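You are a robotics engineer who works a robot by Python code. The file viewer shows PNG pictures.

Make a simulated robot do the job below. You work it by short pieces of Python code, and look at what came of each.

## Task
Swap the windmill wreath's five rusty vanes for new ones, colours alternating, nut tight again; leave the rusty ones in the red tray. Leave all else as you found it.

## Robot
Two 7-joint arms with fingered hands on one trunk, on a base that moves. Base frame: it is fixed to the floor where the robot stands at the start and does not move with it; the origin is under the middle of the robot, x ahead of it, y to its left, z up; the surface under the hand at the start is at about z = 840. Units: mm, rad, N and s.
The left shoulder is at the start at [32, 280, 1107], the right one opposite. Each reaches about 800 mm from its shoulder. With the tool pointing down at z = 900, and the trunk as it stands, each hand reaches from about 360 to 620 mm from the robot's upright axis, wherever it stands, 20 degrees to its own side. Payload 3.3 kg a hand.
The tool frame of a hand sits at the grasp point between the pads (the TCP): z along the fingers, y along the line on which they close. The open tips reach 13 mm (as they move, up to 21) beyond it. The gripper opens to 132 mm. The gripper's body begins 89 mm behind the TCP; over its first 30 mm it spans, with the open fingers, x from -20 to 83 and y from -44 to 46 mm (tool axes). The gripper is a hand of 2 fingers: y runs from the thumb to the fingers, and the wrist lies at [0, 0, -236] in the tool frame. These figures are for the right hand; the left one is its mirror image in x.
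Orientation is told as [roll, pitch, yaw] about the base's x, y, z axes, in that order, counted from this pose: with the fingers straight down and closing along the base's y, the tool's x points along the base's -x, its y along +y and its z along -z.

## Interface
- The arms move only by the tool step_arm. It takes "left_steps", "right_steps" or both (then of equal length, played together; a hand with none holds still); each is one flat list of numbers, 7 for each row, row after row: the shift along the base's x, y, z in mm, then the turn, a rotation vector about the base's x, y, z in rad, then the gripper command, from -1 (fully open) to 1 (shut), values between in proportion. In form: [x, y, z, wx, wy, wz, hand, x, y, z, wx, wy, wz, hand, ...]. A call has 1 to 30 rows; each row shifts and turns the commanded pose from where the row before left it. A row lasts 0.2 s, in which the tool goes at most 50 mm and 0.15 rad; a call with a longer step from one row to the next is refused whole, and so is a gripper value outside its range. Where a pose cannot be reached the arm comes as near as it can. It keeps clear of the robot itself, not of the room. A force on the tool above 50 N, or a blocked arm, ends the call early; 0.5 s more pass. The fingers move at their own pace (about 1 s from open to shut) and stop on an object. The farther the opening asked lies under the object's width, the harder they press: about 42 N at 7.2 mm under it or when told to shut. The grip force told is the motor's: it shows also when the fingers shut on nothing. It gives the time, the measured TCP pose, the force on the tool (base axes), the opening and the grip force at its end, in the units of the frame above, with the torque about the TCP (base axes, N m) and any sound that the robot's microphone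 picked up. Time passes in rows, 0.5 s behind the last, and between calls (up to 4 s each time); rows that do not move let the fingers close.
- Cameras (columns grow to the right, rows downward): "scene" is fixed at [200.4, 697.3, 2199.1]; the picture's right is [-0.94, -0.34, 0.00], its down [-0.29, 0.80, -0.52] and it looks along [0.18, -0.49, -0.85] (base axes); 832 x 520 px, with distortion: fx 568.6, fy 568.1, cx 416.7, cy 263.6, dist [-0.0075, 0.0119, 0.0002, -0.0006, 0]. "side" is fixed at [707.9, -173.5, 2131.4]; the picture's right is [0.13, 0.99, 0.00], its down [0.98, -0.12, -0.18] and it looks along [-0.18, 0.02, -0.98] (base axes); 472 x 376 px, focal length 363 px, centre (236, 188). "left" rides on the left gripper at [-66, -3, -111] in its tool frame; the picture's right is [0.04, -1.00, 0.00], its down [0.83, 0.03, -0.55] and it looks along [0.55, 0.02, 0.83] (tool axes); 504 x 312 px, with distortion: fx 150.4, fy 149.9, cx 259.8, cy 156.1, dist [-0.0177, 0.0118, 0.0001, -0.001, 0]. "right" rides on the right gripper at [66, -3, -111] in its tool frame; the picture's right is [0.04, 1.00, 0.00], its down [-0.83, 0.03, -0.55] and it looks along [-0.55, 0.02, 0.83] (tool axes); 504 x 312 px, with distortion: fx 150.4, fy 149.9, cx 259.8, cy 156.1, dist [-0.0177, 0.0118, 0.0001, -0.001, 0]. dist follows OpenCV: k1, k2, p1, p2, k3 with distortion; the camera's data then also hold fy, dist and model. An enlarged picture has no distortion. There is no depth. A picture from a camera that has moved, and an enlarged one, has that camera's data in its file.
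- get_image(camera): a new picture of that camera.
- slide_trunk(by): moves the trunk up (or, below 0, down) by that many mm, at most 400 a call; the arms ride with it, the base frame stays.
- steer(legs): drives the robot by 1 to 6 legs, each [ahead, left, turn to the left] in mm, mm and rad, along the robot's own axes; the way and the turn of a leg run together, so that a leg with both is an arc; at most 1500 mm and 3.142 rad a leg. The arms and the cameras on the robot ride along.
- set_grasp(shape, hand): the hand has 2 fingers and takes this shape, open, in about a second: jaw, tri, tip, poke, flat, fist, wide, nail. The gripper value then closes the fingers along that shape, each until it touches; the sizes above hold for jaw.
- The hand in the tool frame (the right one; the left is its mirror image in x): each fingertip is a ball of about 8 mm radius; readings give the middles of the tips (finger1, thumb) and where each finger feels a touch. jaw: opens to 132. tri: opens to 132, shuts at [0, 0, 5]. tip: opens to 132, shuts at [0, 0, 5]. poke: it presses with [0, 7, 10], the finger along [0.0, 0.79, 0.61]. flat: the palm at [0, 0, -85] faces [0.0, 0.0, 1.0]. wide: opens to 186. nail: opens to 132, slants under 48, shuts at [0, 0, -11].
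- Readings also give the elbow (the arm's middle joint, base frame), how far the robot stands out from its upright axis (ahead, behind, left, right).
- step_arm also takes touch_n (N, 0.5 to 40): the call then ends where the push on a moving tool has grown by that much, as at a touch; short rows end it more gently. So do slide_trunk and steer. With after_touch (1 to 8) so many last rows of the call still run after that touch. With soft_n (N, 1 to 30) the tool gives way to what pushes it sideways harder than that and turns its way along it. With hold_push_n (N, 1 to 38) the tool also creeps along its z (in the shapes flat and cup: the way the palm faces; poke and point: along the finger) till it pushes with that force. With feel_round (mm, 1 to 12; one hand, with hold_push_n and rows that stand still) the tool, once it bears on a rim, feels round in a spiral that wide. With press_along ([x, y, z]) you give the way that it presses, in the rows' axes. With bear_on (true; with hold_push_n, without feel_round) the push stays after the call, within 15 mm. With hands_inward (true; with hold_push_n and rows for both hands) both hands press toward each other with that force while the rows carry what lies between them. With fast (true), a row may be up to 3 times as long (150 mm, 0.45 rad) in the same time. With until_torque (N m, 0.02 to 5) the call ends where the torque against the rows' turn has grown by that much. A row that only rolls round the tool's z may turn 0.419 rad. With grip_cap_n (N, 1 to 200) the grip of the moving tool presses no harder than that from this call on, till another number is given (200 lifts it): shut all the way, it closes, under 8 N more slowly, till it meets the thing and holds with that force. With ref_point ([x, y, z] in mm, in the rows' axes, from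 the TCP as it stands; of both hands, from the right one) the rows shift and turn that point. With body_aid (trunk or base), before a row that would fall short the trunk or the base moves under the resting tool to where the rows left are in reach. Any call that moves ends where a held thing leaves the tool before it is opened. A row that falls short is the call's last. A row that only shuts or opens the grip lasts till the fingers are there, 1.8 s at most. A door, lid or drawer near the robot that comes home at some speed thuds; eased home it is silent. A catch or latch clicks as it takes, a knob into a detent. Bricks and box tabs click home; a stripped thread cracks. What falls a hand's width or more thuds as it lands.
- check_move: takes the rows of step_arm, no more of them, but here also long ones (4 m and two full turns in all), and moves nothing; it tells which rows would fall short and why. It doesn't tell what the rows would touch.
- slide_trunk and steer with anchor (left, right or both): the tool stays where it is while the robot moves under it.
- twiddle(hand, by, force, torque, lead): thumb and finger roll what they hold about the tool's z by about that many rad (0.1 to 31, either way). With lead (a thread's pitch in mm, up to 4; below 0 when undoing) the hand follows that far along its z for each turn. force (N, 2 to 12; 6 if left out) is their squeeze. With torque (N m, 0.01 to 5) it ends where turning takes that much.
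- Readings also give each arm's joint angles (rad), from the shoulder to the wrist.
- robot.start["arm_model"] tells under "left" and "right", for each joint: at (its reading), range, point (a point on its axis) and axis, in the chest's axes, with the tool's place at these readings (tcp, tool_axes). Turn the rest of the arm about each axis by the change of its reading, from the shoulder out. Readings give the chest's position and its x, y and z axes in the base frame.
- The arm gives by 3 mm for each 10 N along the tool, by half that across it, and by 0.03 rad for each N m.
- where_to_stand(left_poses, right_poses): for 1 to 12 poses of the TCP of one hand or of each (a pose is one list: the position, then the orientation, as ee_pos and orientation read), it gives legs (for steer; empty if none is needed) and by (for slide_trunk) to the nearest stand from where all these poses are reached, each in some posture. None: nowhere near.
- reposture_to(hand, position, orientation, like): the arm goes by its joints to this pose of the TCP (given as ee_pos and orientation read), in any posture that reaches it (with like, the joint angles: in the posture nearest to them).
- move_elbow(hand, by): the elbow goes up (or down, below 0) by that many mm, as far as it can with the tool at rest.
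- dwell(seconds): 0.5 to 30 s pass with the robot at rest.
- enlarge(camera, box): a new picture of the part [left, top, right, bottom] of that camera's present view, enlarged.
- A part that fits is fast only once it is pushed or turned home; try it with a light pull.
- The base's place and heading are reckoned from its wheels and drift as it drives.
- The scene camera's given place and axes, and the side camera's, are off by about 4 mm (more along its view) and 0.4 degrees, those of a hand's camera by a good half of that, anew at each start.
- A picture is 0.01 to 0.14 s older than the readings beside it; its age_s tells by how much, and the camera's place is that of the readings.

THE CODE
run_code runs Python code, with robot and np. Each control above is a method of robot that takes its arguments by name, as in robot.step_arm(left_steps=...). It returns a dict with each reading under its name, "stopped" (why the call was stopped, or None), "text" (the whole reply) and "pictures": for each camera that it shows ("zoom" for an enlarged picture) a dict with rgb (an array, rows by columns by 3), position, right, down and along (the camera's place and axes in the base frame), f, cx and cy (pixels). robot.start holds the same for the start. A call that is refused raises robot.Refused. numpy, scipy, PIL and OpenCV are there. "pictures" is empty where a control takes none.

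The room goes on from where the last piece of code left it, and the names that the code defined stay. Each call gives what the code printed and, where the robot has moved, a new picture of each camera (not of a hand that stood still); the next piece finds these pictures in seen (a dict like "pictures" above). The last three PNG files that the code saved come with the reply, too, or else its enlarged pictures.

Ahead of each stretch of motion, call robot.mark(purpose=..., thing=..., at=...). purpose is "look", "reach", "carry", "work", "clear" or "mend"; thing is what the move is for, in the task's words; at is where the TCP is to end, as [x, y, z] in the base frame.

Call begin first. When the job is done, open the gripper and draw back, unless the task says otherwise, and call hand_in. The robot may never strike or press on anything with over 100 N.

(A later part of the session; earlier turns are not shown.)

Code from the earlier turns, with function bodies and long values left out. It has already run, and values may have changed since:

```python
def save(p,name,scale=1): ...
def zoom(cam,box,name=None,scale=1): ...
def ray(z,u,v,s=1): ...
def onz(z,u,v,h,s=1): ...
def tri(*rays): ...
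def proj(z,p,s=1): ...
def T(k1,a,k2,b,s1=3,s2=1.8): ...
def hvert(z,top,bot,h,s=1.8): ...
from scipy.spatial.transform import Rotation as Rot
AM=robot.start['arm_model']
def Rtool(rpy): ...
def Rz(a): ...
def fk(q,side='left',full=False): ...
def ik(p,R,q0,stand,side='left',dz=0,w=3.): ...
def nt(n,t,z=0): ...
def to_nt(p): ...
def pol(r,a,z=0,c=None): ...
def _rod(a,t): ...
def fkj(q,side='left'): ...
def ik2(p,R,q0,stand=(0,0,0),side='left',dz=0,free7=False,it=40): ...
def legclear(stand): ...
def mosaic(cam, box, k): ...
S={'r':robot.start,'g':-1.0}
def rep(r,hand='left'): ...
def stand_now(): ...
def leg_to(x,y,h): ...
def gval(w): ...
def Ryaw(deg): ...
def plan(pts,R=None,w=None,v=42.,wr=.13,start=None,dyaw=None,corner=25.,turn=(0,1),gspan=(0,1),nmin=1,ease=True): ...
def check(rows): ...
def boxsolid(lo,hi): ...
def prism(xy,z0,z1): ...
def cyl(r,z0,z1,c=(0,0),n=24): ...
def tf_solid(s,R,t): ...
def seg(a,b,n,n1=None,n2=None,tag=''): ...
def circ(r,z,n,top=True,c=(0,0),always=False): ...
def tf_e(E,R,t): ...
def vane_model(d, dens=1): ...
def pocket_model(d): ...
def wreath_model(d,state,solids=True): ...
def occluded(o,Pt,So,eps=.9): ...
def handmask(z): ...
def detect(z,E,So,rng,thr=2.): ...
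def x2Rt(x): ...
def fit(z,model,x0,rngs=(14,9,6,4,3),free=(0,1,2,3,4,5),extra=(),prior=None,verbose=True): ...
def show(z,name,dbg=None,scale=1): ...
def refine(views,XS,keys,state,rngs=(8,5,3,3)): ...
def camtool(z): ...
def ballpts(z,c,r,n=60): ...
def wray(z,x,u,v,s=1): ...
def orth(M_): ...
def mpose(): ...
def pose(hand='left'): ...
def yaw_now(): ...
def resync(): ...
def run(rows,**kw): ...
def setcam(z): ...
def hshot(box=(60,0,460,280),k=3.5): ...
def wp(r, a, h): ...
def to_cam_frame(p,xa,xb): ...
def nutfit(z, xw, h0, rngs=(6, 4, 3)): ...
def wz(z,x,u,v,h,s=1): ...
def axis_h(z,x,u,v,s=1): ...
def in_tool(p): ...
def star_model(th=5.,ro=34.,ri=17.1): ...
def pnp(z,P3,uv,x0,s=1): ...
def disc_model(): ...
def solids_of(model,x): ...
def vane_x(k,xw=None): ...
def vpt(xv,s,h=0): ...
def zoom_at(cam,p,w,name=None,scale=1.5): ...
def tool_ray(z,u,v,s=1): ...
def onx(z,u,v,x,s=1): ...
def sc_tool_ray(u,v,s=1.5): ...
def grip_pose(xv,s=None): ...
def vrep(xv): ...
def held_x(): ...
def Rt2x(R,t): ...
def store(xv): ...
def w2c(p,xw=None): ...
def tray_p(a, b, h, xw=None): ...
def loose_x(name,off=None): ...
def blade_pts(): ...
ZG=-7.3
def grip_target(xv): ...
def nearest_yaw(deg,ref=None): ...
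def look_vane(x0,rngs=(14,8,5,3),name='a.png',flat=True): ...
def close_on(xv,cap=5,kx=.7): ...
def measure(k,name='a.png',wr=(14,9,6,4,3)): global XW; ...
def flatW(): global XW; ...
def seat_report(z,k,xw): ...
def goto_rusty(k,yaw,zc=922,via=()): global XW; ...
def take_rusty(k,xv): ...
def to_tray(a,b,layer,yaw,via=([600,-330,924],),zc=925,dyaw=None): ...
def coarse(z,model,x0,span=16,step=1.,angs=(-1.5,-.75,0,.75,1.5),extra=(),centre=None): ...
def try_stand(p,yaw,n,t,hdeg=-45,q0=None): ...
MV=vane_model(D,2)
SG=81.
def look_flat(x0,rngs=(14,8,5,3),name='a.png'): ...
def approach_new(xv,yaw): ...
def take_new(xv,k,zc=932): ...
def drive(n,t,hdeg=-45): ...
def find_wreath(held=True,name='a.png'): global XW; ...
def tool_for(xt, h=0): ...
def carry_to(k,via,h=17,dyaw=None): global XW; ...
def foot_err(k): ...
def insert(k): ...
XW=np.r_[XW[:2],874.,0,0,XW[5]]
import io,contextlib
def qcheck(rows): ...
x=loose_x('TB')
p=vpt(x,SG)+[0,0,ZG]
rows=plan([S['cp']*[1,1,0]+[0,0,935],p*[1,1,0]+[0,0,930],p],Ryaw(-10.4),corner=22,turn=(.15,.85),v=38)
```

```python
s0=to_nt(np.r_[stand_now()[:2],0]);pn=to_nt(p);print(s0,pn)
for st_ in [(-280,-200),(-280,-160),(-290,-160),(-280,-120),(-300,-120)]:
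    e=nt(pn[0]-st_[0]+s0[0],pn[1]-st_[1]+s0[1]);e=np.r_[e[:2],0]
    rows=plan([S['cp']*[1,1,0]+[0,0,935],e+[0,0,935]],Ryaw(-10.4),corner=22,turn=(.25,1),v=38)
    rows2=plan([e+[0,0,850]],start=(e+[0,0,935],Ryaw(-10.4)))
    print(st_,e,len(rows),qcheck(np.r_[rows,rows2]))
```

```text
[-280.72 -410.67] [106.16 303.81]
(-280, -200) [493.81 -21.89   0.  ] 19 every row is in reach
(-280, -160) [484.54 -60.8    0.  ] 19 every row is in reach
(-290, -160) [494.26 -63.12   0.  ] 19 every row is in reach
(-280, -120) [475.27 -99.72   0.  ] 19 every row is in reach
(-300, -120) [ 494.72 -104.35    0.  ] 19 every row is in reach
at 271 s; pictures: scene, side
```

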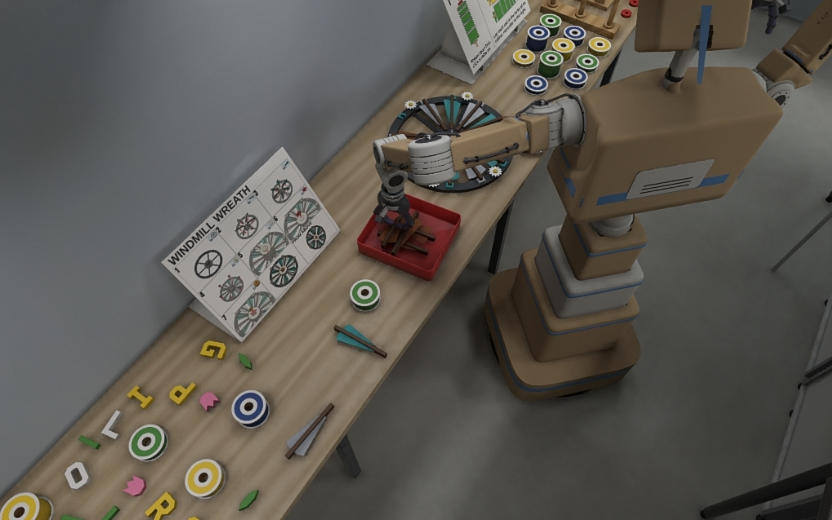

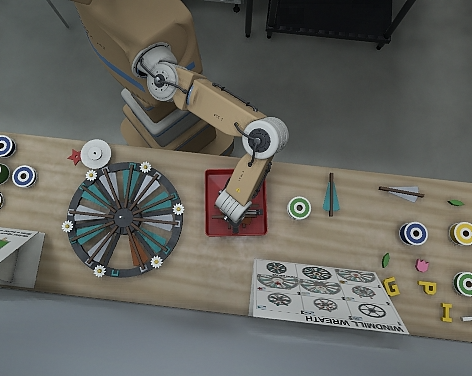

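```python
pe=np.array([503,-76,936.])
robot.mark(purpose='clear',thing='rusty vane',at=pe.tolist())
run([[0,0,0,0,0,0,gval(17)]])
rows=plan([S['cp']*[1,1,0]+[0,0,935],pe],Ryaw(-10.4),corner=22,turn=(.25,1),v=34,wr=.145)
t=check(rows)
if 'every row' in t:
    r=run(rows)
    if not r['stopped']:
        robot.mark(purpose='reach',thing='new vane',at=p.tolist())
        drive(-285,-160)
        z=hshot(); xv=coarse(z,MV,loose_x('TB')); xv=fit(z,MV,xv,rngs=(8,5,3),free=(0,1,2,5));show(z,'a.png');print(xv[:3]-x[:3],yaw_now())
```

```text
t 272.1 stop: None | pos [576.7, -164.3, 873.7] ori [ 0.46 -0.11 84.4 ] F [0.9, -0.9, 0.5] T [0.0, 0.01, -0.02] w 15.2 gf 0.0
    ['left_mean force: [-0.23, 0.19, -0.49]', "left joints allow a turn about the tool's z of: [2.269, -4.014]"]
    meas-cmd [-0.2  0.3 -0.4] [0. 0. 0.] q [1.058, 2.0, -1.709, 1.822, -0.923, 0.063, -0.824]
check 17 every row is in reach
left fingertips at the last pose, as now bent (base frame): [[505.0, -60.0, 948.0], [499.0, -92.0, 948.0]]
t 276.3 stop: None | pos [500.7, -75.8, 937.6] ori [ -0.46   0.06 -10.2 ] F [0.9, 0.0, -0.3] T [-0.03, -0.02, -0.01] w 15.6 gf 0.0
    ["left joints allow a turn about the tool's z of: [0.349, -5.76]"]
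    meas-cmd [-2.3  0.2  1.6] [-0.44  0.14  0.2 ] q [0.887, 2.421, -1.754, 2.019, -0.757, 0.202, -2.669]
t 278.8 stop: None | pos [555.8, 172.4, 937.0] ori [ -0.46   0.17 -10.2 ] F [-0.8, 0.6, -0.6] T [0.0, -0.01, 0.02] w 15.6 gf 0.0
leg [-180.34  174.16    0.  ] stand [  50.5  -170.     -1.02] [-291.48 -153.67]
coarse 1.0 5.0 0.0
fit [465.17 203.39 858.36] [  0.     0.   -10.64] n 162 med 0.19 inl 0.99
[1.51 5.93 0.36] -10.198648753328651
at 279 s; pictures: scene, right, left, side, a.png
```

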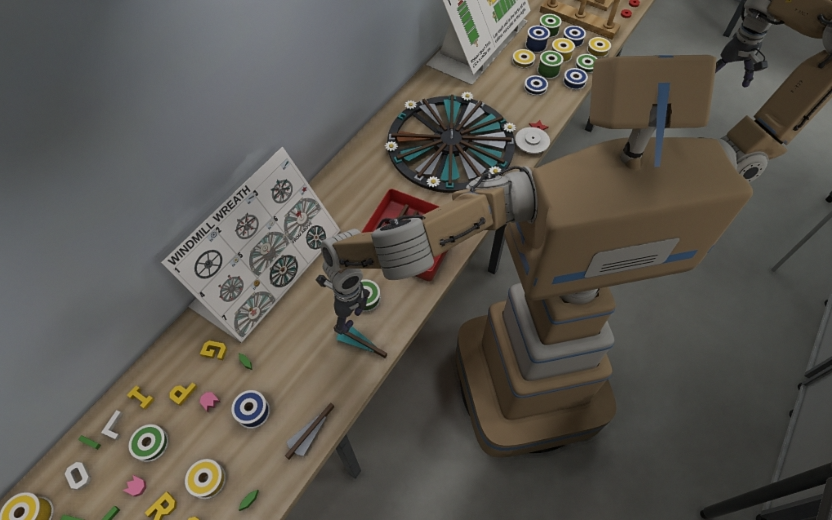

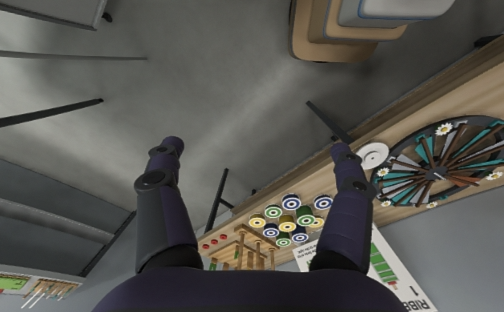

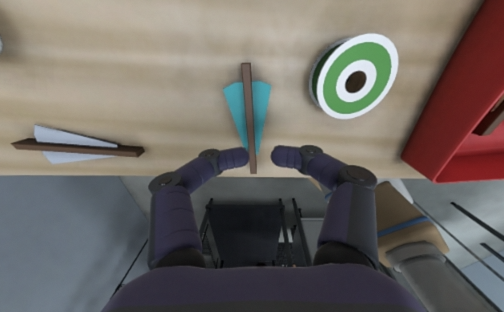

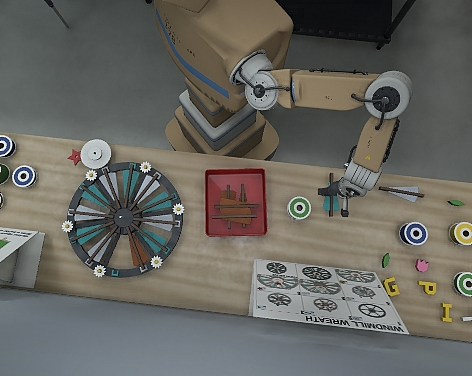

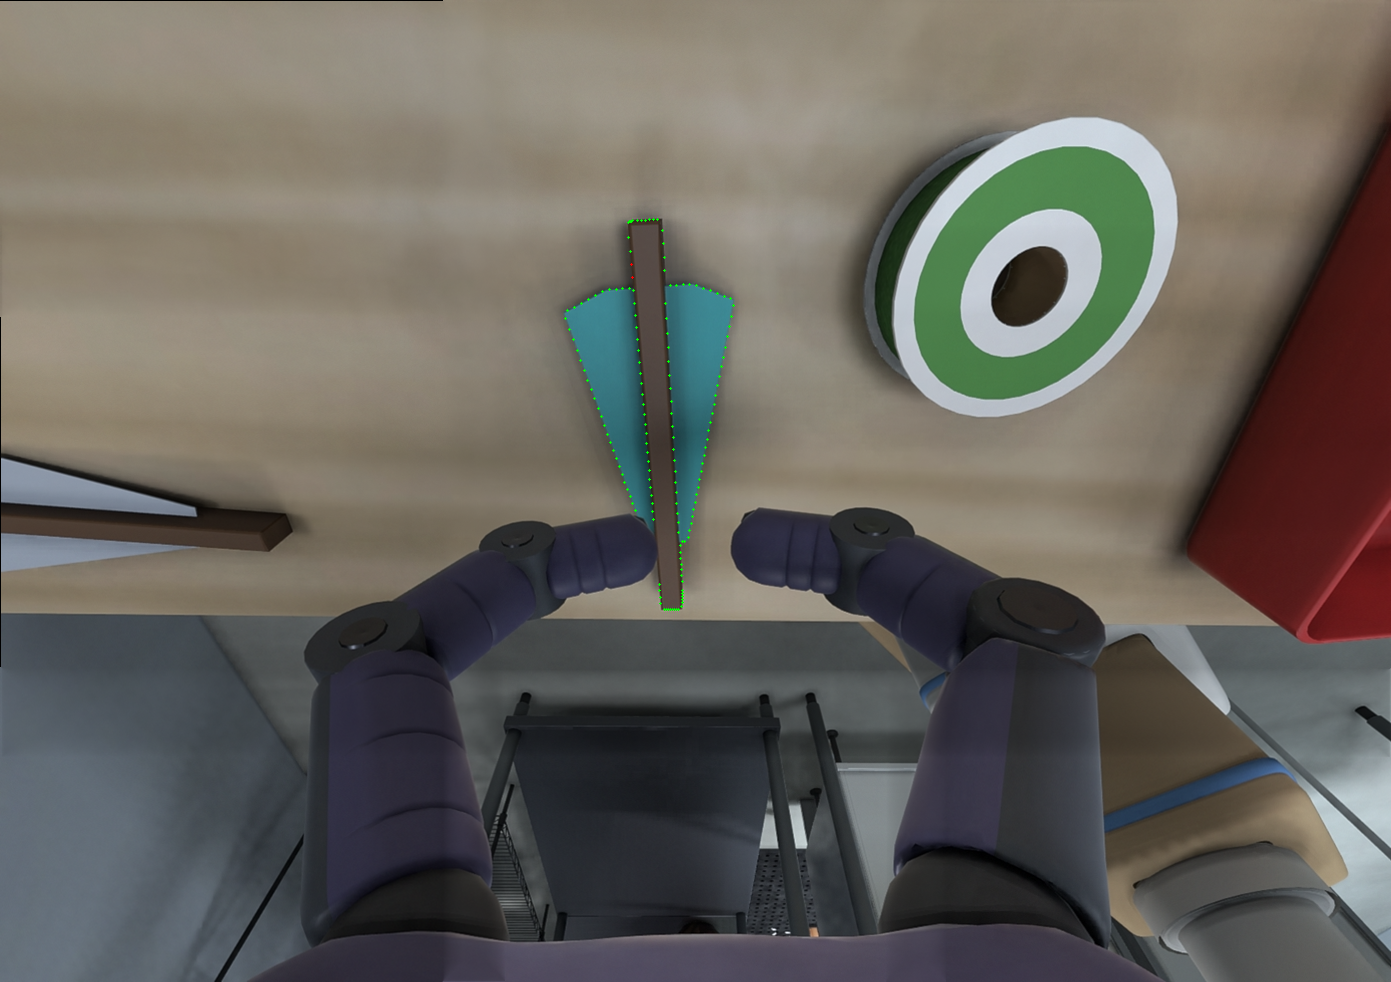

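```python
xv=approach_new(xv,-10.4)
```

```text
check 5 every row is in reach
left fingertips at the last pose, as now bent (base frame): [[547.0, 204.0, 864.0], [540.0, 172.0, 864.0]]
t 280.2 stop: None | pos [542.9, 186.4, 852.1] ori [ -0.63   0.29 -10.83] F [0.2, -0.2, -0.2] T [0.02, 0.02, 0.03] w 15.6 gf 0.0
    ["left joints allow a turn about the tool's z of: [0.349, -5.934]"]
    meas-cmd [-1.99 -2.62 -1.96] [-0.57  0.4  -0.19] q [1.086, 2.267, -2.112, 1.874, -0.604, 0.073, -2.761]
coarse 0.0 0.0 0.0
fit [465.31 203.74 858.68] [  0.     0.   -10.76] n 162 med 0.33 inl 0.93
grip point in tool [-0.06 -0.44 -4.62] roll,pitch,yaw vs hand [ 0.42 -0.19 -0.  ]
grip point in tool [-0.07 -0.45 -4.53] roll,pitch,yaw vs hand [ 0.49 -0.   -0.  ]
at 280 s; pictures: scene, left, side, a.png
```

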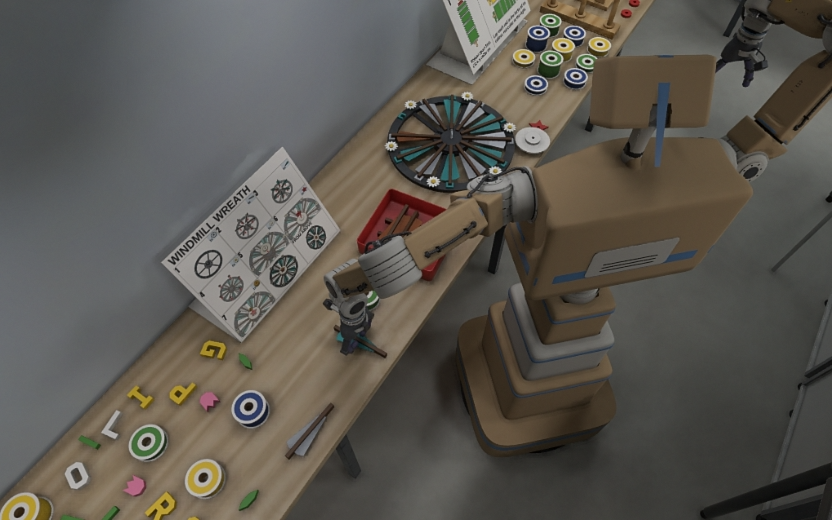

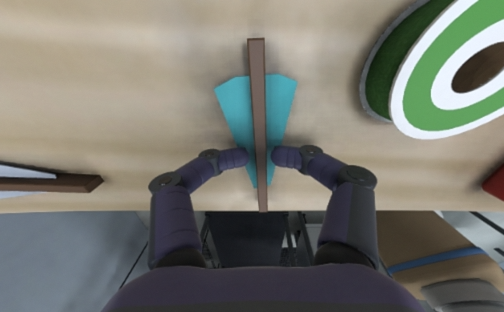

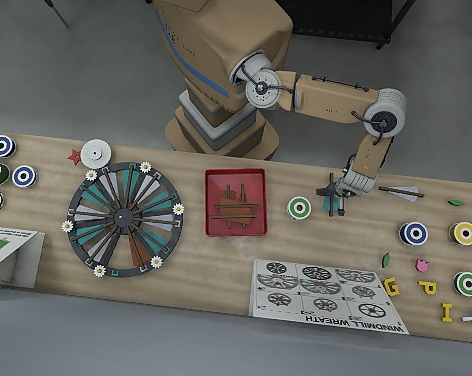

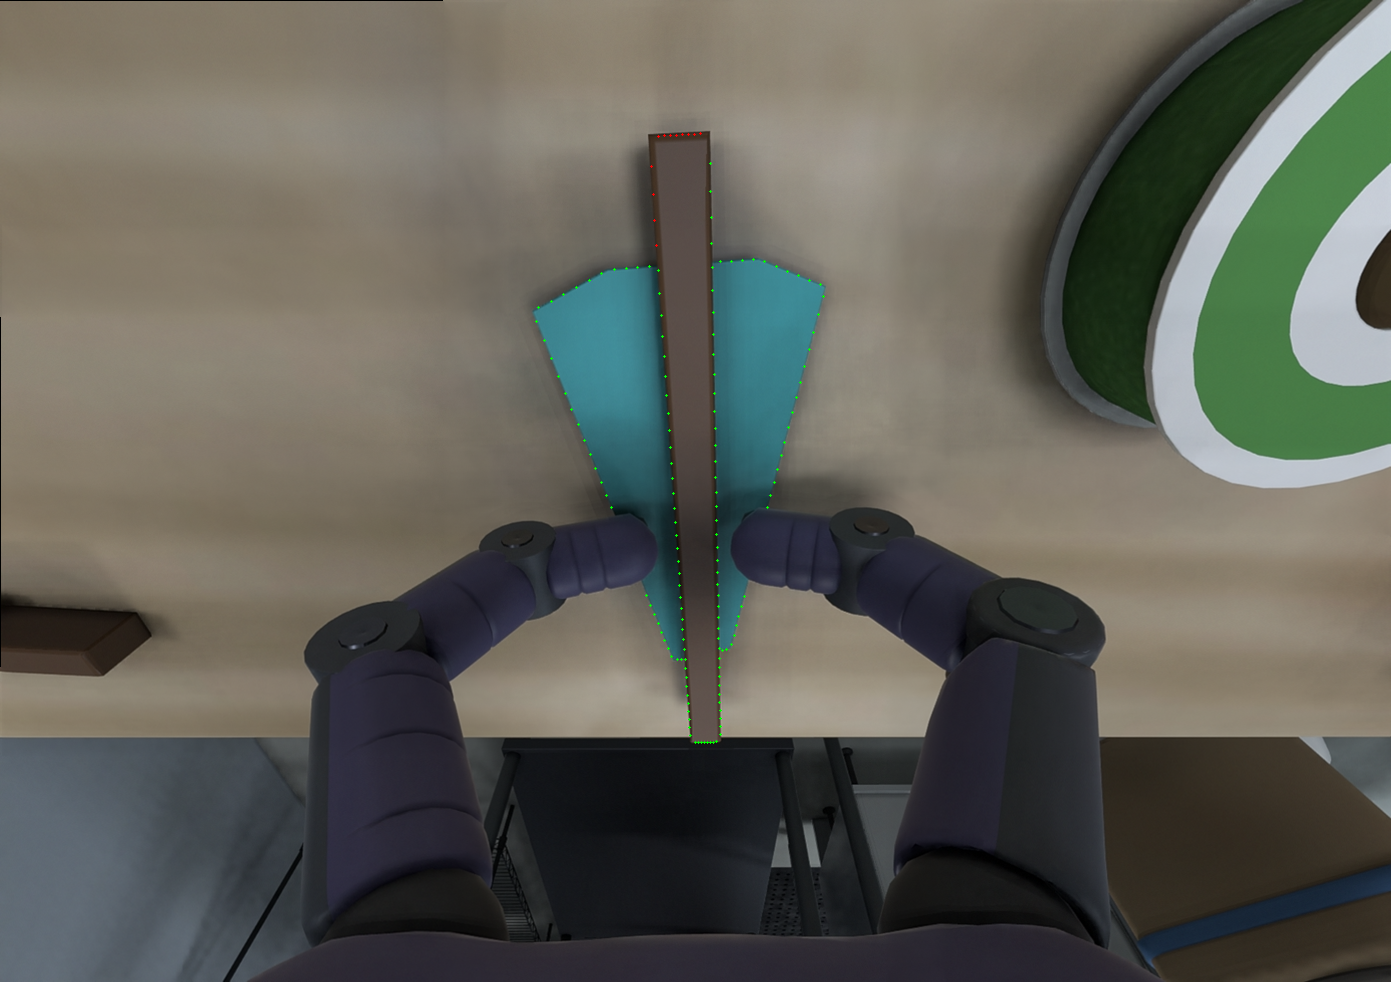

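```python
xv=take_new(xv,0,zc=934)
```

```text
t 281.9 stop: None | pos [543.7, 188.7, 849.8] ori [ -0.52   0.29 -10.83] F [-0.7, 0.4, 1.2] T [-0.02, -0.03, 0.0] w 6.1 gf 5.4
    ['left_touch: [[-0.6, 3.6, -4.9], [0.1, -5.1, -4.7]]', "left joints allow a turn about the tool's z of: [0.349, -5.934]"]
    meas-cmd [-1.26 -0.47 -1.58] [-0.45  0.38 -0.19] q [1.093, 2.258, -2.122, 1.862, -0.597, 0.075, -2.763]
fit [464.61 203.81 858.57] [  0.45  -0.08 -10.67] n 150 med 0.22 inl 0.91
grip point in tool [ 0.67 -0.49 -7.19] roll,pitch,yaw vs hand [ 0.46  0.   -0.03]
t 283.3 stop: None | pos [543.4, 187.4, 932.5] ori [ -0.34   0.34 -10.77] F [-0.3, -1.0, -0.1] T [-0.01, 0.03, -0.01] w 5.7 gf 5.5
    ['left_touch: [[-0.1, 3.9, -4.9], [-0.2, -4.5, -5.1]]', "left joints allow a turn about the tool's z of: [0.349, -5.76]"]
    meas-cmd [-1.56 -1.77 -1.5 ] [-0.27  0.4  -0.13] q [0.833, 2.431, -1.833, 2.004, -0.648, 0.22, -2.71]
fit [464.8  203.81 941.13] [  0.85  -0.13 -10.66] n 153 med 0.24 inl 1.0
grip point in tool [ 0.48 -0.44 -7.09] roll,pitch,yaw vs hand [ 0.86  0.03 -0.02]
at 283 s; pictures: scene, left, side, a.png
```

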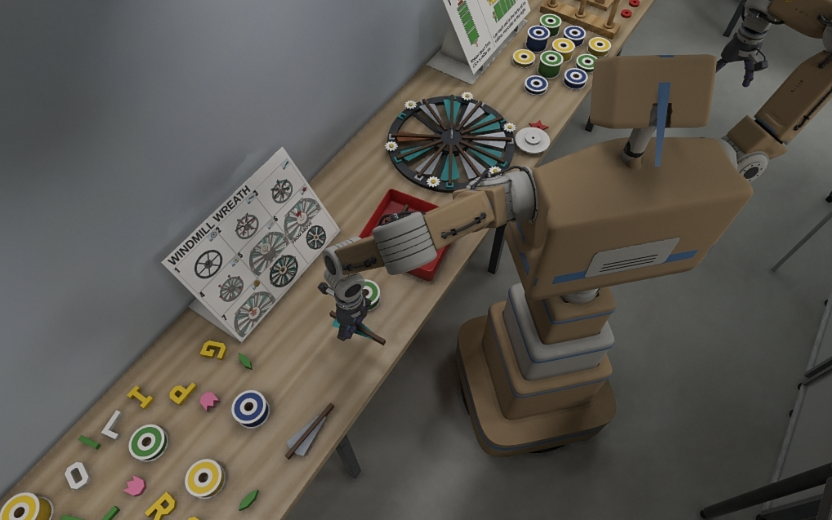

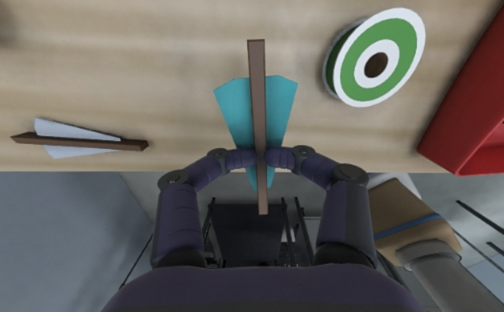

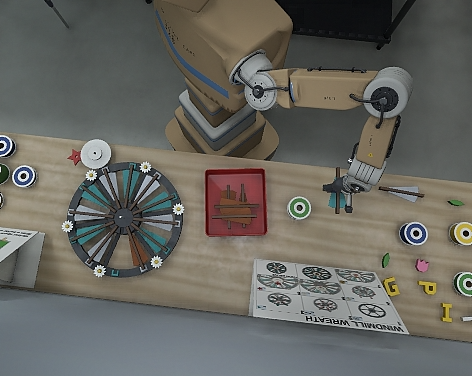

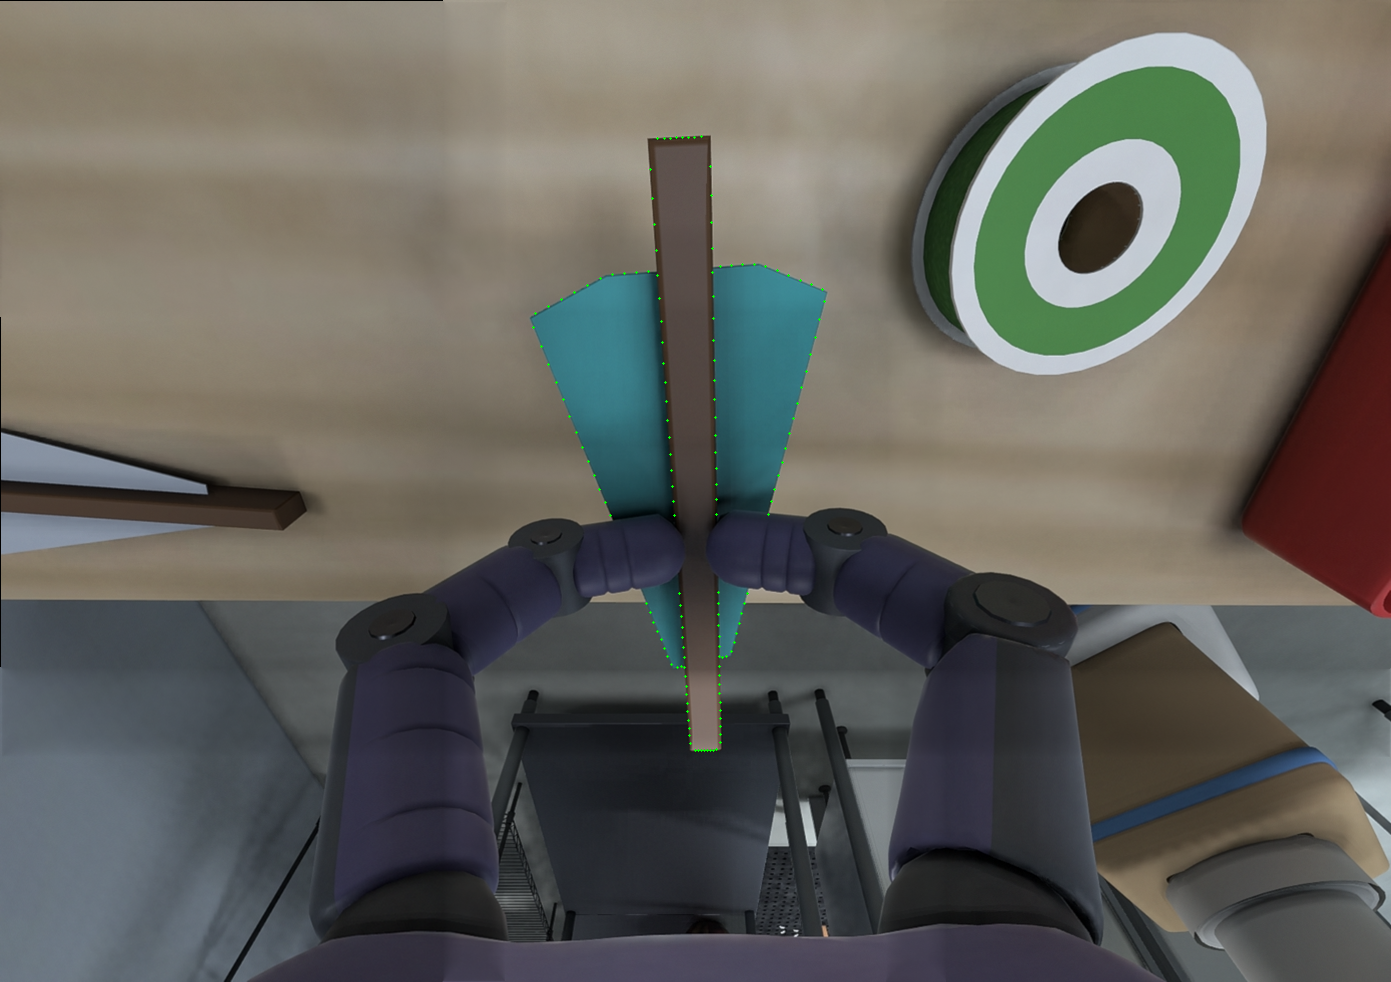

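```python
drive(-277,-398)
XW=np.r_[XW[:2],873.5,0,0,XW[5]]
pp,R=tool_for(vane_x(0),17)
for via in ([[600,-200,926],[660,-350,925]],[[640,-300,925]],[]):
    rows=plan([np.array(v,float) for v in via]+[pp*[1,1,0]+[0,0,924],pp],R,corner=26,v=36,turn=(.08,.8));print(via,len(rows),qcheck(rows))
```

```text
t 285.4 stop: None | pos [504.6, -54.7, 932.3] ori [ -0.46   0.34 -10.77] F [1.0, -0.2, -0.4] T [0.01, -0.01, 0.0] w 5.7 gf 4.7
    ['left_touch: [[0.7, 4.2, -4.7], [-0.3, -5.5, -4.8]]']
leg [ 182.87 -162.37   -0.  ] stand [  13.3  -408.2    -1.03] [-272.46 -394.  ]
[[600, -200, 926], [660, -350, 925]] 19 left hand would fall short: row 18, 19 (row 18: joint 1, 2 at its end (1 is at the shoulder); short by 27.0 mm and 0.0 rad; another posture of the arm reaches the last po
[[640, -300, 925]] 18 every row is in reach
[] 18 left hand would fall short: row 17, 18 (row 17: joint 1, 2 at its end (1 is at the shoulder); short by 25.0 mm and 0.0 rad; another posture of the arm reaches the last po
at 285 s; pictures: scene, right, left, side
```

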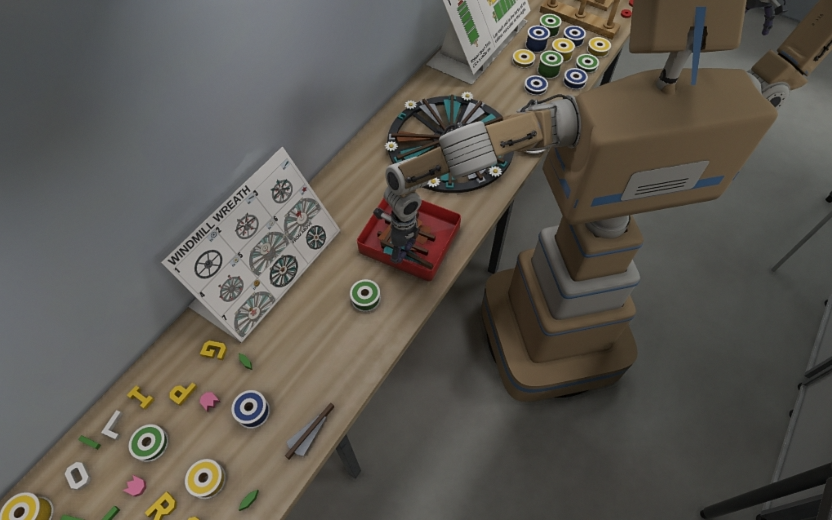

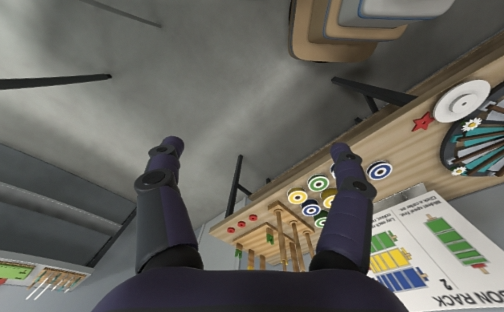

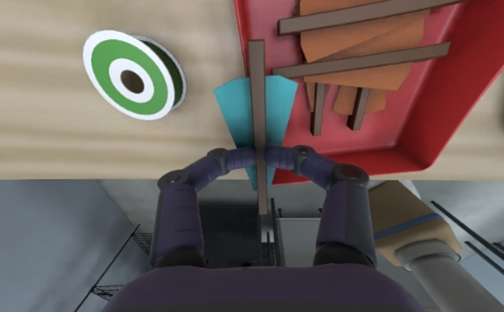

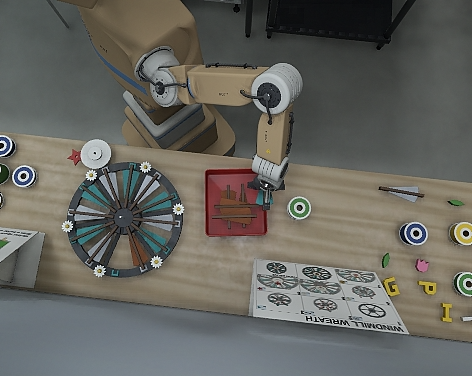

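```python
print(S['r']['left_joint angles'], [j['range'] for j in robot.start['arm_model']['left']['joints']] if 'joints' in robot.start['arm_model']['left'] else robot.start['arm_model']['left'].keys())
for via in ([[640,-300,925]],[[620,-300,925]],[[600,-300,925]],[[660,-300,925]],[[640,-250,925]],[[640,-380,925]],[[560,-330,925]],[[700,-300,925]]):
  for v in (36,30,44):
    rows=plan([np.array(v_,float) for v_ in via]+[pp*[1,1,0]+[0,0,924],pp],R,corner=26,v=v,turn=(.08,.8))
    rows=np.r_[rows,[[0,0,-4,0,0,0,1]]*5];print(via,v,len(rows),qcheck(rows)[:110])
```

```text
[0.833, 2.429, -1.833, 2.002, -0.649, 0.22, -2.709] dict_keys(['at', 'range', 'point', 'axis', 'slides', 'tcp', 'tool_axes'])
[[640, -300, 925]] 36 23 every row is in reach
[[640, -300, 925]] 30 27 left hand would fall short: row 20, 21, 22, 24, 26 (row 20: joint 1, 2 at its end (1 is at the shoulder); shor
[[640, -300, 925]] 44 21 left hand would fall short: row 15, 16, 18, 20 (row 15: joint 1, 2 at its end (1 is at the shoulder); short by
[[620, -300, 925]] 36 23 left hand would fall short: row 17, 18, 20, 22 (row 17: joint 1, 2 at its end (1 is at the shoulder); short by
[[620, -300, 925]] 30 26 left hand would fall short: row 19, 20, 21, 23, 25 (row 19: joint 1, 2 at its end (1 is at the shoulder); shor
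[[620, -300, 925]] 44 20 left hand would fall short: row 14, 15, 17, 19 (row 14: joint 1, 2 at its end (1 is at the shoulder); short by
[[600, -300, 925]] 36 23 left hand would fall short: row 17, 18, 20, 22 (row 17: joint 1, 2 at its end (1 is at the shoulder); short by
[[600, -300, 925]] 30 26 left hand would fall short: row 19, 20, 21, 23, 25 (row 19: joint 1, 2 at its end (1 is at the shoulder); shor
[[600, -300, 925]] 44 20 left hand would fall short: row 14, 15, 17, 19 (row 14: joint 1, 2 at its end (1 is at the shoulder); short by
[[660, -300, 925]] 36 24 left hand would fall short: row 18, 19, 21, 23 (row 18: joint 1, 2 at its end (1 is at the shoulder); short by
[[660, -300, 925]] 30 27 left hand would fall short: row 20, 21, 22, 24, 26 (row 20: joint 1, 2 at its end (1 is at the shoulder); shor
[[660, -300, 925]] 44 21 left hand would fall short: row 15, 16, 18, 20 (row 15: joint 1, 2 at its end (1 is at the shoulder); short by
[[640, -250, 925]] 36 24 left hand would fall short: row 18, 19, 21, 23 (row 18: joint 1, 2 at its end (1 is at the shoulder); short by
[[640, -250, 925]] 30 27 left hand would fall short: row 20, 21, 22, 24, 26 (row 20: joint 1, 2 at its end (1 is at the shoulder); shor
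[[640, -250, 925]] 44 21 left hand would fall short: row 15, 16, 18, 20 (row 15: joint 1, 2 at its end (1 is at the shoulder); short by
[[640, -380, 925]] 36 23 left hand would fall short: row 17, 18, 20, 22 (row 17: joint 1, 2 at its end (1 is at the shoulder); short by
[[640, -380, 925]] 30 27 left hand would fall short: row 20, 21, 22, 24, 26 (row 20: joint 1, 2 at its end (1 is at the shoulder); shor
[[640, -380, 925]] 44 20 left hand would fall short: row 14, 15, 17, 19 (row 14: joint 1, 2 at its end (1 is at the shoulder); short by
[[560, -330, 925]] 36 23 every row is in reach
[[560, -330, 925]] 30 26 left hand would fall short: row 19, 20, 21, 23, 25 (row 19: joint 1, 2 at its end (1 is at the shoulder); shor
[[560, -330, 925]] 44 20 left hand would fall short: row 14, 15, 17, 19 (row 14: joint 1, 2 at its end (1 is at the shoulder); short by
[[700, -300, 925]] 36 25 left hand would fall short: row 19, 20, 22, 24 (row 19: joint 1, 2 at its end (1 is at the shoulder); short by
[[700, -300, 925]] 30 28 left hand would fall short: row 21, 22, 23, 25, 27 (row 21: joint 1, 2 at its end (1 is at the shoulder); shor
[[700, -300, 925]] 44 21 left hand would fall short: row 15, 16, 18, 20 (row 15: joint 1, 2 at its end (1 is at the shoulder); short by
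at 285 s; pictures: scene, side
```

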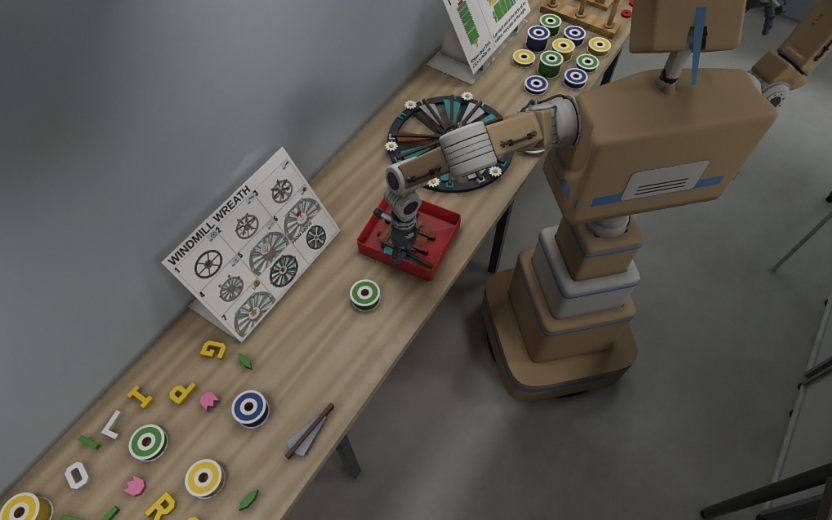

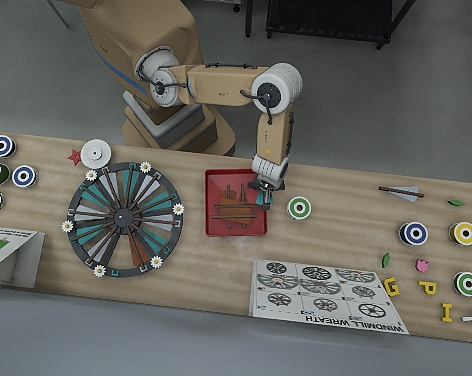

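```python
print(np.array(robot.start['arm_model']['left']['range']))
rows=plan([np.array([620,-300,925.])]+[pp*[1,1,0]+[0,0,924],pp],R,corner=26,v=36,turn=(.08,.8))
rows=np.r_[rows,[[0,0,-4,0,0,0,1]]*5]
check(rows)
sn=stand_now()
for q0 in ([1.574,0.599,-2.169,0.756,-1.126,0.421,-2.105],S['r']['left_joint angles']):
  for dz in (50,17,0):
    print(dz,ik2(pp+[0,0,dz-17],R,q0,sn,dz=148))
print({k:v for k,v in S['r'].items() if 'chest' in k or 'elbow' in k})
```

```text
[[-1.15  2.97]
 [-0.4   2.57]
 [-2.57  2.57]
 [ 0.03  2.51]
 [-1.47  1.47]
 [-2.01  2.01]
 [-3.    3.  ]]
check 23 left hand would fall short: row 17, 18, 20, 22 (row 17: joint 1, 2 at its end (1 is at the shoulder); short by 25.0 mm and 0.0 rad; another posture of the arm reaches the last pose; with body_aid the robot looks for a place from which the rows are in reach)
left fingertips at the last pose, as now bent (base frame): [[645.0, -569.0, 875.0], [640.0, -590.0, 876.0]]
50 (array([ 1.79,  0.68, -2.21,  1.02, -1.17,  0.38, -1.98]), np.float64(0.05082221925289155), np.float64(0.29357024087147865))
17 (array([ 1.69,  0.66, -2.17,  0.95, -1.13,  0.35, -1.99]), np.float64(0.04047263617722552), np.float64(0.34020190853741994))
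0 (array([ 1.64,  0.65, -2.15,  0.91, -1.1 ,  0.35, -2.01]), np.float64(0.03546526882938294), np.float64(0.3639211247356169))
50 (array([ 1.79,  0.68, -2.21,  1.02, -1.17,  0.38, -1.98]), np.float64(0.05081919005491057), np.float64(0.2935362818774865))
17 (array([ 1.69,  0.66, -2.17,  0.95, -1.13,  0.35, -1.99]), np.float64(0.040453862240192554), np.float64(0.3400739711800076))
0 (array([ 1.64,  0.65, -2.15,  0.91, -1.1 ,  0.35, -2.01]), np.float64(0.03539429590248228), np.float64(0.3635835408557784))
{'left_elbow': [363.9, -44.8, 1387.0], 'right_elbow': [-320.8, -729.3, 1483.7], 'chest position': [15.1, -414.7, 1254.0], 'chest axes': [[0.52, -0.8541, -0.0141], [0.8541, 0.5201, -0.0003], [0.0076, -0.0118, 0.9999]]}
at 285 s; pictures: scene, side
```

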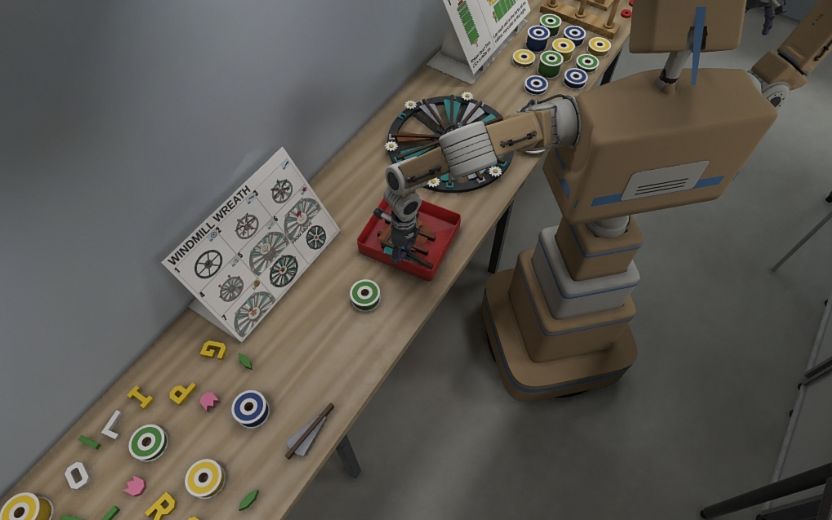

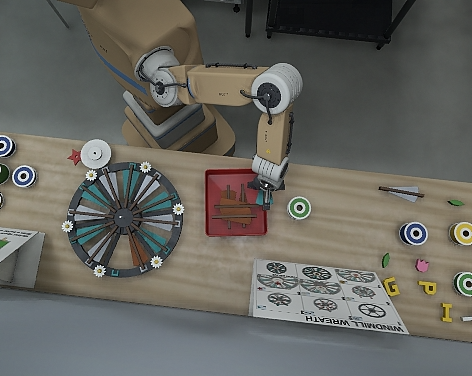

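```python
def ext(p_end,R):
    return plan([[540,-640,890]],start=(p_end,R),v=200,ease=False)
def route(vias,v=36,turn=(.08,.8),ymid=None):
    pts=[np.array(v_,float) for v_ in vias]+[pp*[1,1,0]+[0,0,924],pp]
    rows=plan(pts,R,corner=26,v=v,turn=turn)
    if ymid:
        n=len(rows)-2;s=np.sin(np.pi*np.arange(n+1)/n)**1*np.radians(ymid);rows[:n,5]+=np.diff(s)
    return rows
for via in ([[640,-300,925]],[[560,-330,925]],[[520,-250,925],[560,-400,925]],[[700,-100,925],[720,-350,925]]):
  for ym in (0,20,35):
    out=[]
    for v in (30,36,44):
        rows=route(via,v,ymid=ym);t=qcheck(np.r_[rows,ext(pp,R)]);out.append('ok' if 'every' in t else t[27:75])
    print(via,ym,out)
```

```text
[[640, -300, 925]] 0 [' row 20, 21, 22, 23 (row 20: joint 1, 2 at its e', 'ok', ' row 15, 16, 17 (row 15: joint 1, 2 at its end (']
[[640, -300, 925]] 20 [' row 20, 21, 22, 23 (row 20: joint 1, 2 at its e', 'ok', ' row 15, 16, 17 (row 15: joint 1, 2 at its end (']
[[640, -300, 925]] 35 [' row 20, 21, 22, 23 (row 20: joint 1, 2 at its e', 'ok', ' row 15, 16, 17 (row 15: joint 1, 2 at its end (']
[[560, -330, 925]] 0 [' row 19, 20, 21, 22 (row 19: joint 1, 2 at its e', 'ok', ' row 14, 15, 16 (row 14: joint 1, 2 at its end (']
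[[560, -330, 925]] 20 [' row 19, 20, 21, 22 (row 19: joint 1, 2 at its e', 'ok', ' row 14, 15, 16 (row 14: joint 1, 2 at its end (']
[[560, -330, 925]] 35 [' row 19, 20, 21, 22 (row 19: joint 1, 2 at its e', 'ok', ' row 14, 15, 16 (row 14: joint 1, 2 at its end (']
[[520, -250, 925], [560, -400, 925]] 0 [' row 19, 20, 21, 22 (row 19: joint 1, 2 at its e', ' row 17, 18, 19 (row 17: joint 1, 2 at its end (', 'ok']
[[520, -250, 925], [560, -400, 925]] 20 [' row 19, 20, 21, 22 (row 19: joint 1, 2 at its e', ' row 17, 18, 19 (row 17: joint 1, 2 at its end (', 'ok']
[[520, -250, 925], [560, -400, 925]] 35 [' row 19, 20, 21, 22 (row 19: joint 1, 2 at its e', ' row 17, 18, 19 (row 17: joint 1, 2 at its end (', 'ok']
[[700, -100, 925], [720, -350, 925]] 0 [' row 24, 25, 26, 27 (row 24: joint 1, 2 at its e', ' row 20, 21, 22, 23 (row 20: joint 1, 2 at its e', ' row 17, 18, 19 (row 17: joint 1, 2 at its end (']
[[700, -100, 925], [720, -350, 925]] 20 ['ok', ' row 20, 21, 22, 23 (row 20: joint 1, 2 at its e', 'ok']
[[700, -100, 925], [720, -350, 925]] 35 [' row 24, 25, 26, 27 (row 24: joint 1, 2 at its e', 'ok', 'ok']
at 285 s; pictures: scene, side
```

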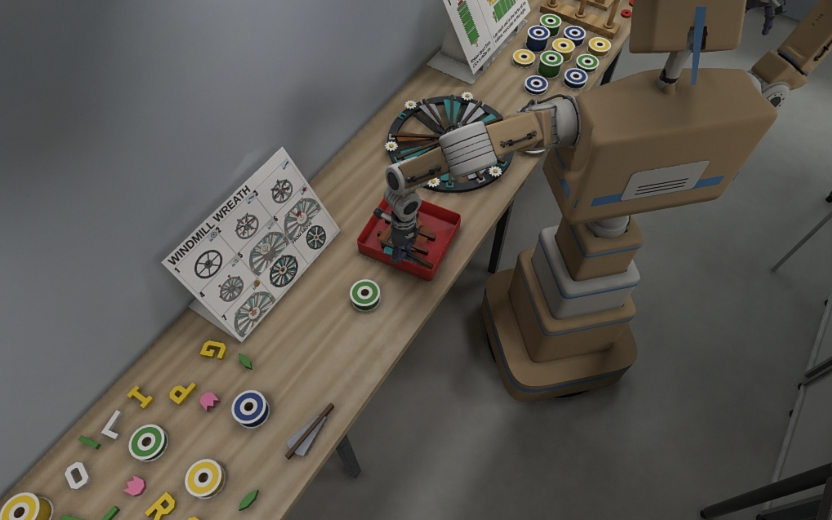

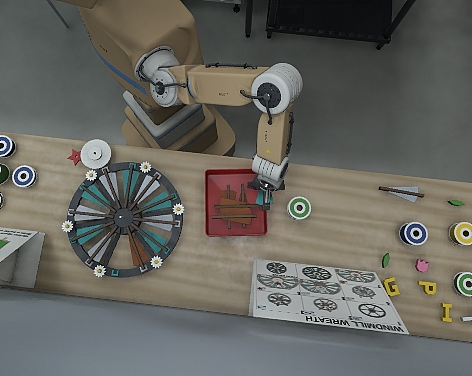

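```python
sn=stand_now()
def tochest(p,R):
    Rc=np.array(S['r']['chest axes']).T;return Rc.T@(np.array(p)-S['r']['chest position']),Rc.T@R
def frchest(p): return np.array(S['r']['chest axes']).T@p+S['r']['chest position']
lo,hi=np.array(AM['left']['range']).T
def track(q,p,R,it=4,nullk=0.):
    pc,Rc=tochest(p,R);q=np.array(q,float)
    for k in range(it):
        x,B,J,_=fkj(q,'left');e=np.r_[pc-x,300*Rot.from_matrix(Rc@B.T).as_rotvec()]
        Ji=J.T@np.linalg.inv(J@J.T+100*np.eye(6));g=np.maximum(0,.4-(q-lo))-np.maximum(0,.4-(hi-q))
        q=np.clip(q+Ji@e+(np.eye(7)-Ji@J)@g*nullk,lo,hi)
    return q
q0=np.array(S['r']['left_joint angles']);P0,R0=mpose()
def swivel(q,p,R,s):
    for i in range(int(abs(s)/.02)):
        J=fkj(q,'left')[2];n=np.linalg.svd(J)[2][-1];n*=np.sign(n[0]);q=track(q+n*.02*np.sign(s),p,R,2)
    return q
for s in (0,.3,.6,.9,1.2):
    q=swivel(q0,P0,R0,s);print('start',q.round(2),'elbow',frchest(fkj(q,'left')[3]) if np.ndim(fkj(q,'left')[3])==1 else frchest(np.array(fkj(q,'left')[3])[3]))
    rows=route([[640,-300,925]],10);p=P0.copy()
    for i,rw in enumerate(rows):
        p=p+rw[:3];q=track(q,p,R0,3,.05)
        if i%10==9 or i==len(rows)-1: print('    ',p.round(0),q.round(2))
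```

```text
start [ 0.83  2.43 -1.83  2.   -0.65  0.22 -2.71] elbow [ 366.09  -41.51 1386.02]
     [ 549. -135.  930.] [ 0.75  2.25 -1.55  2.05 -0.76  0.16 -2.43]
     [ 597. -221.  927.] [ 0.66  2.   -1.19  1.95 -0.99  0.15 -2.24]
     [ 639. -311.  925.] [ 0.6   1.62 -0.73  1.68 -1.42  0.03 -2.23]
     [ 641. -410.  925.] [ 1.29  1.29 -1.25  1.49 -1.47 -0.08 -2.12]
     [ 643. -509.  924.] [ 1.6   0.96 -1.71  1.2  -1.45  0.06 -2.06]
     [ 643. -578.  887.] [ 1.56  0.63 -1.91  0.77 -1.3   0.25 -2.13]
     [ 643. -578.  883.] [ 1.55  0.62 -1.92  0.77 -1.28  0.25 -2.12]
start [ 1.02  2.46 -1.79  2.   -0.87  0.17 -2.76] elbow [ 346.64  -22.16 1360.19]
     [ 549. -135.  930.] [ 0.96  2.25 -1.57  2.04 -0.95  0.13 -2.47]
     [ 597. -221.  927.] [ 0.89  1.96 -1.29  1.94 -1.14  0.11 -2.27]
     [ 639. -311.  925.] [ 0.86  1.61 -0.97  1.67 -1.44  0.02 -2.23]
     [ 641. -410.  925.] [ 1.33  1.29 -1.32  1.49 -1.47 -0.06 -2.11]
     [ 643. -509.  924.] [ 1.6   0.96 -1.72  1.2  -1.45  0.06 -2.06]
     [ 643. -578.  887.] [ 1.56  0.63 -1.92  0.77 -1.29  0.25 -2.12]
     [ 643. -578.  883.] [ 1.55  0.62 -1.93  0.77 -1.28  0.26 -2.12]
start [ 1.2   2.49 -1.74  1.98 -1.09  0.12 -2.81] elbow [ 331.26   -7.07 1327.93]
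     [ 549. -135.  930.] [ 1.14  2.25 -1.6   2.03 -1.12  0.09 -2.51]
     [ 597. -221.  927.] [ 1.05  1.95 -1.37  1.93 -1.22  0.08 -2.29]
     [ 639. -311.  925.] [ 1.01  1.61 -1.12  1.67 -1.45  0.01 -2.24]
     [ 641. -410.  925.] [ 1.37  1.3  -1.38  1.5  -1.47 -0.05 -2.11]
     [ 643. -509.  924.] [ 1.61  0.96 -1.72  1.2  -1.45  0.07 -2.06]
     [ 643. -578.  887.] [ 1.56  0.63 -1.93  0.78 -1.29  0.25 -2.12]
     [ 643. -578.  883.] [ 1.55  0.62 -1.94  0.77 -1.28  0.26 -2.12]
start [ 1.39  2.51 -1.69  1.96 -1.3   0.06 -2.86] elbow [ 320.83    2.45 1291.52]
     [ 549. -135.  930.] [ 1.25  2.25 -1.61  2.02 -1.21  0.07 -2.53]
     [ 597. -221.  927.] [ 1.13  1.94 -1.41  1.92 -1.26  0.07 -2.3 ]
     [ 639. -311.  925.] [ 1.08  1.6  -1.18  1.67 -1.45  0.01 -2.24]
     [ 641. -410.  925.] [ 1.4   1.3  -1.41  1.5  -1.47 -0.04 -2.1 ]
     [ 643. -509.  924.] [ 1.61  0.96 -1.73  1.21 -1.44  0.07 -2.06]
     [ 643. -578.  887.] [ 1.56  0.63 -1.93  0.78 -1.29  0.26 -2.12]
     [ 643. -578.  883.] [ 1.55  0.62 -1.94  0.77 -1.27  0.26 -2.11]
start [ 1.55  2.52 -1.64  1.93 -1.47  0.   -2.89] elbow [ 316.37    5.69 1259.27]
     [ 549. -135.  930.] [ 1.33  2.25 -1.62  2.01 -1.29  0.05 -2.54]
     [ 597. -221.  927.] [ 1.19  1.94 -1.44  1.92 -1.29  0.06 -2.31]
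     [ 639. -311.  925.] [ 1.14  1.6  -1.24  1.67 -1.46  0.01 -2.24]
     [ 641. -410.  925.] [ 1.42  1.3  -1.44  1.5  -1.47 -0.03 -2.1 ]
     [ 643. -509.  924.] [ 1.61  0.96 -1.74  1.21 -1.44  0.07 -2.05]
     [ 643. -578.  887.] [ 1.56  0.63 -1.93  0.78 -1.29  0.26 -2.11]
     [ 643. -578.  883.] [ 1.56  0.62 -1.94  0.78 -1.27  0.26 -2.11]
at 285 s; pictures: none, as the robot has not moved
```

```python
rows=route([[640,-300,925]],36);print(S['cp']+np.cumsum(rows[:,:3],0)[-4:])
robot.mark(purpose='carry',thing='new vane',at=(pp-[0,0,17]).tolist())
rows=rows[:-2]
if 'every' in qcheck(rows):
    r=run(rows);find_wreath();print(XW)
```

```text
[[ 642.77 -531.26  924.17]
 [ 643.19 -566.92  921.66]
 [ 643.33 -578.4   897.79]
 [ 643.33 -578.4   883.41]]
t 290.2 stop: None | pos [644.0, -565.3, 923.2] ori [ -0.8    0.06 -13.41] F [0.1, -0.1, -1.0] T [0.0, 0.0, -0.02] w 5.3 gf 4.9
    ['left_touch: [[4.2, 4.9, -4.2], [3.5, -5.2, -4.4]]', "left joints allow a turn about the tool's z of: [1.222, -4.538]"]
    meas-cmd [0.81 1.62 1.54] [ -1.1    0.67 -10.78] q [-1.143, 2.55, 0.365, 1.246, -0.691, 0.599, -1.627]
fit [ 566.78 -550.16  947.09] [  4.41  13.54 -12.69] n 151 med 0.25 inl 0.92
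grip point in tool [-0.31 -0.2  -5.59] roll,pitch,yaw vs hand [ 0.96 13.79 -9.99]
coarse 2.0 0.0 0.0
fit [ 532.35 -552.17  872.17] [  0.     0.   -13.38] n 715 med 0.69 inl 0.65
[ 532.35 -552.17  872.17    0.      0.     -0.23]
at 290 s; pictures: scene, left, side, a.png
```

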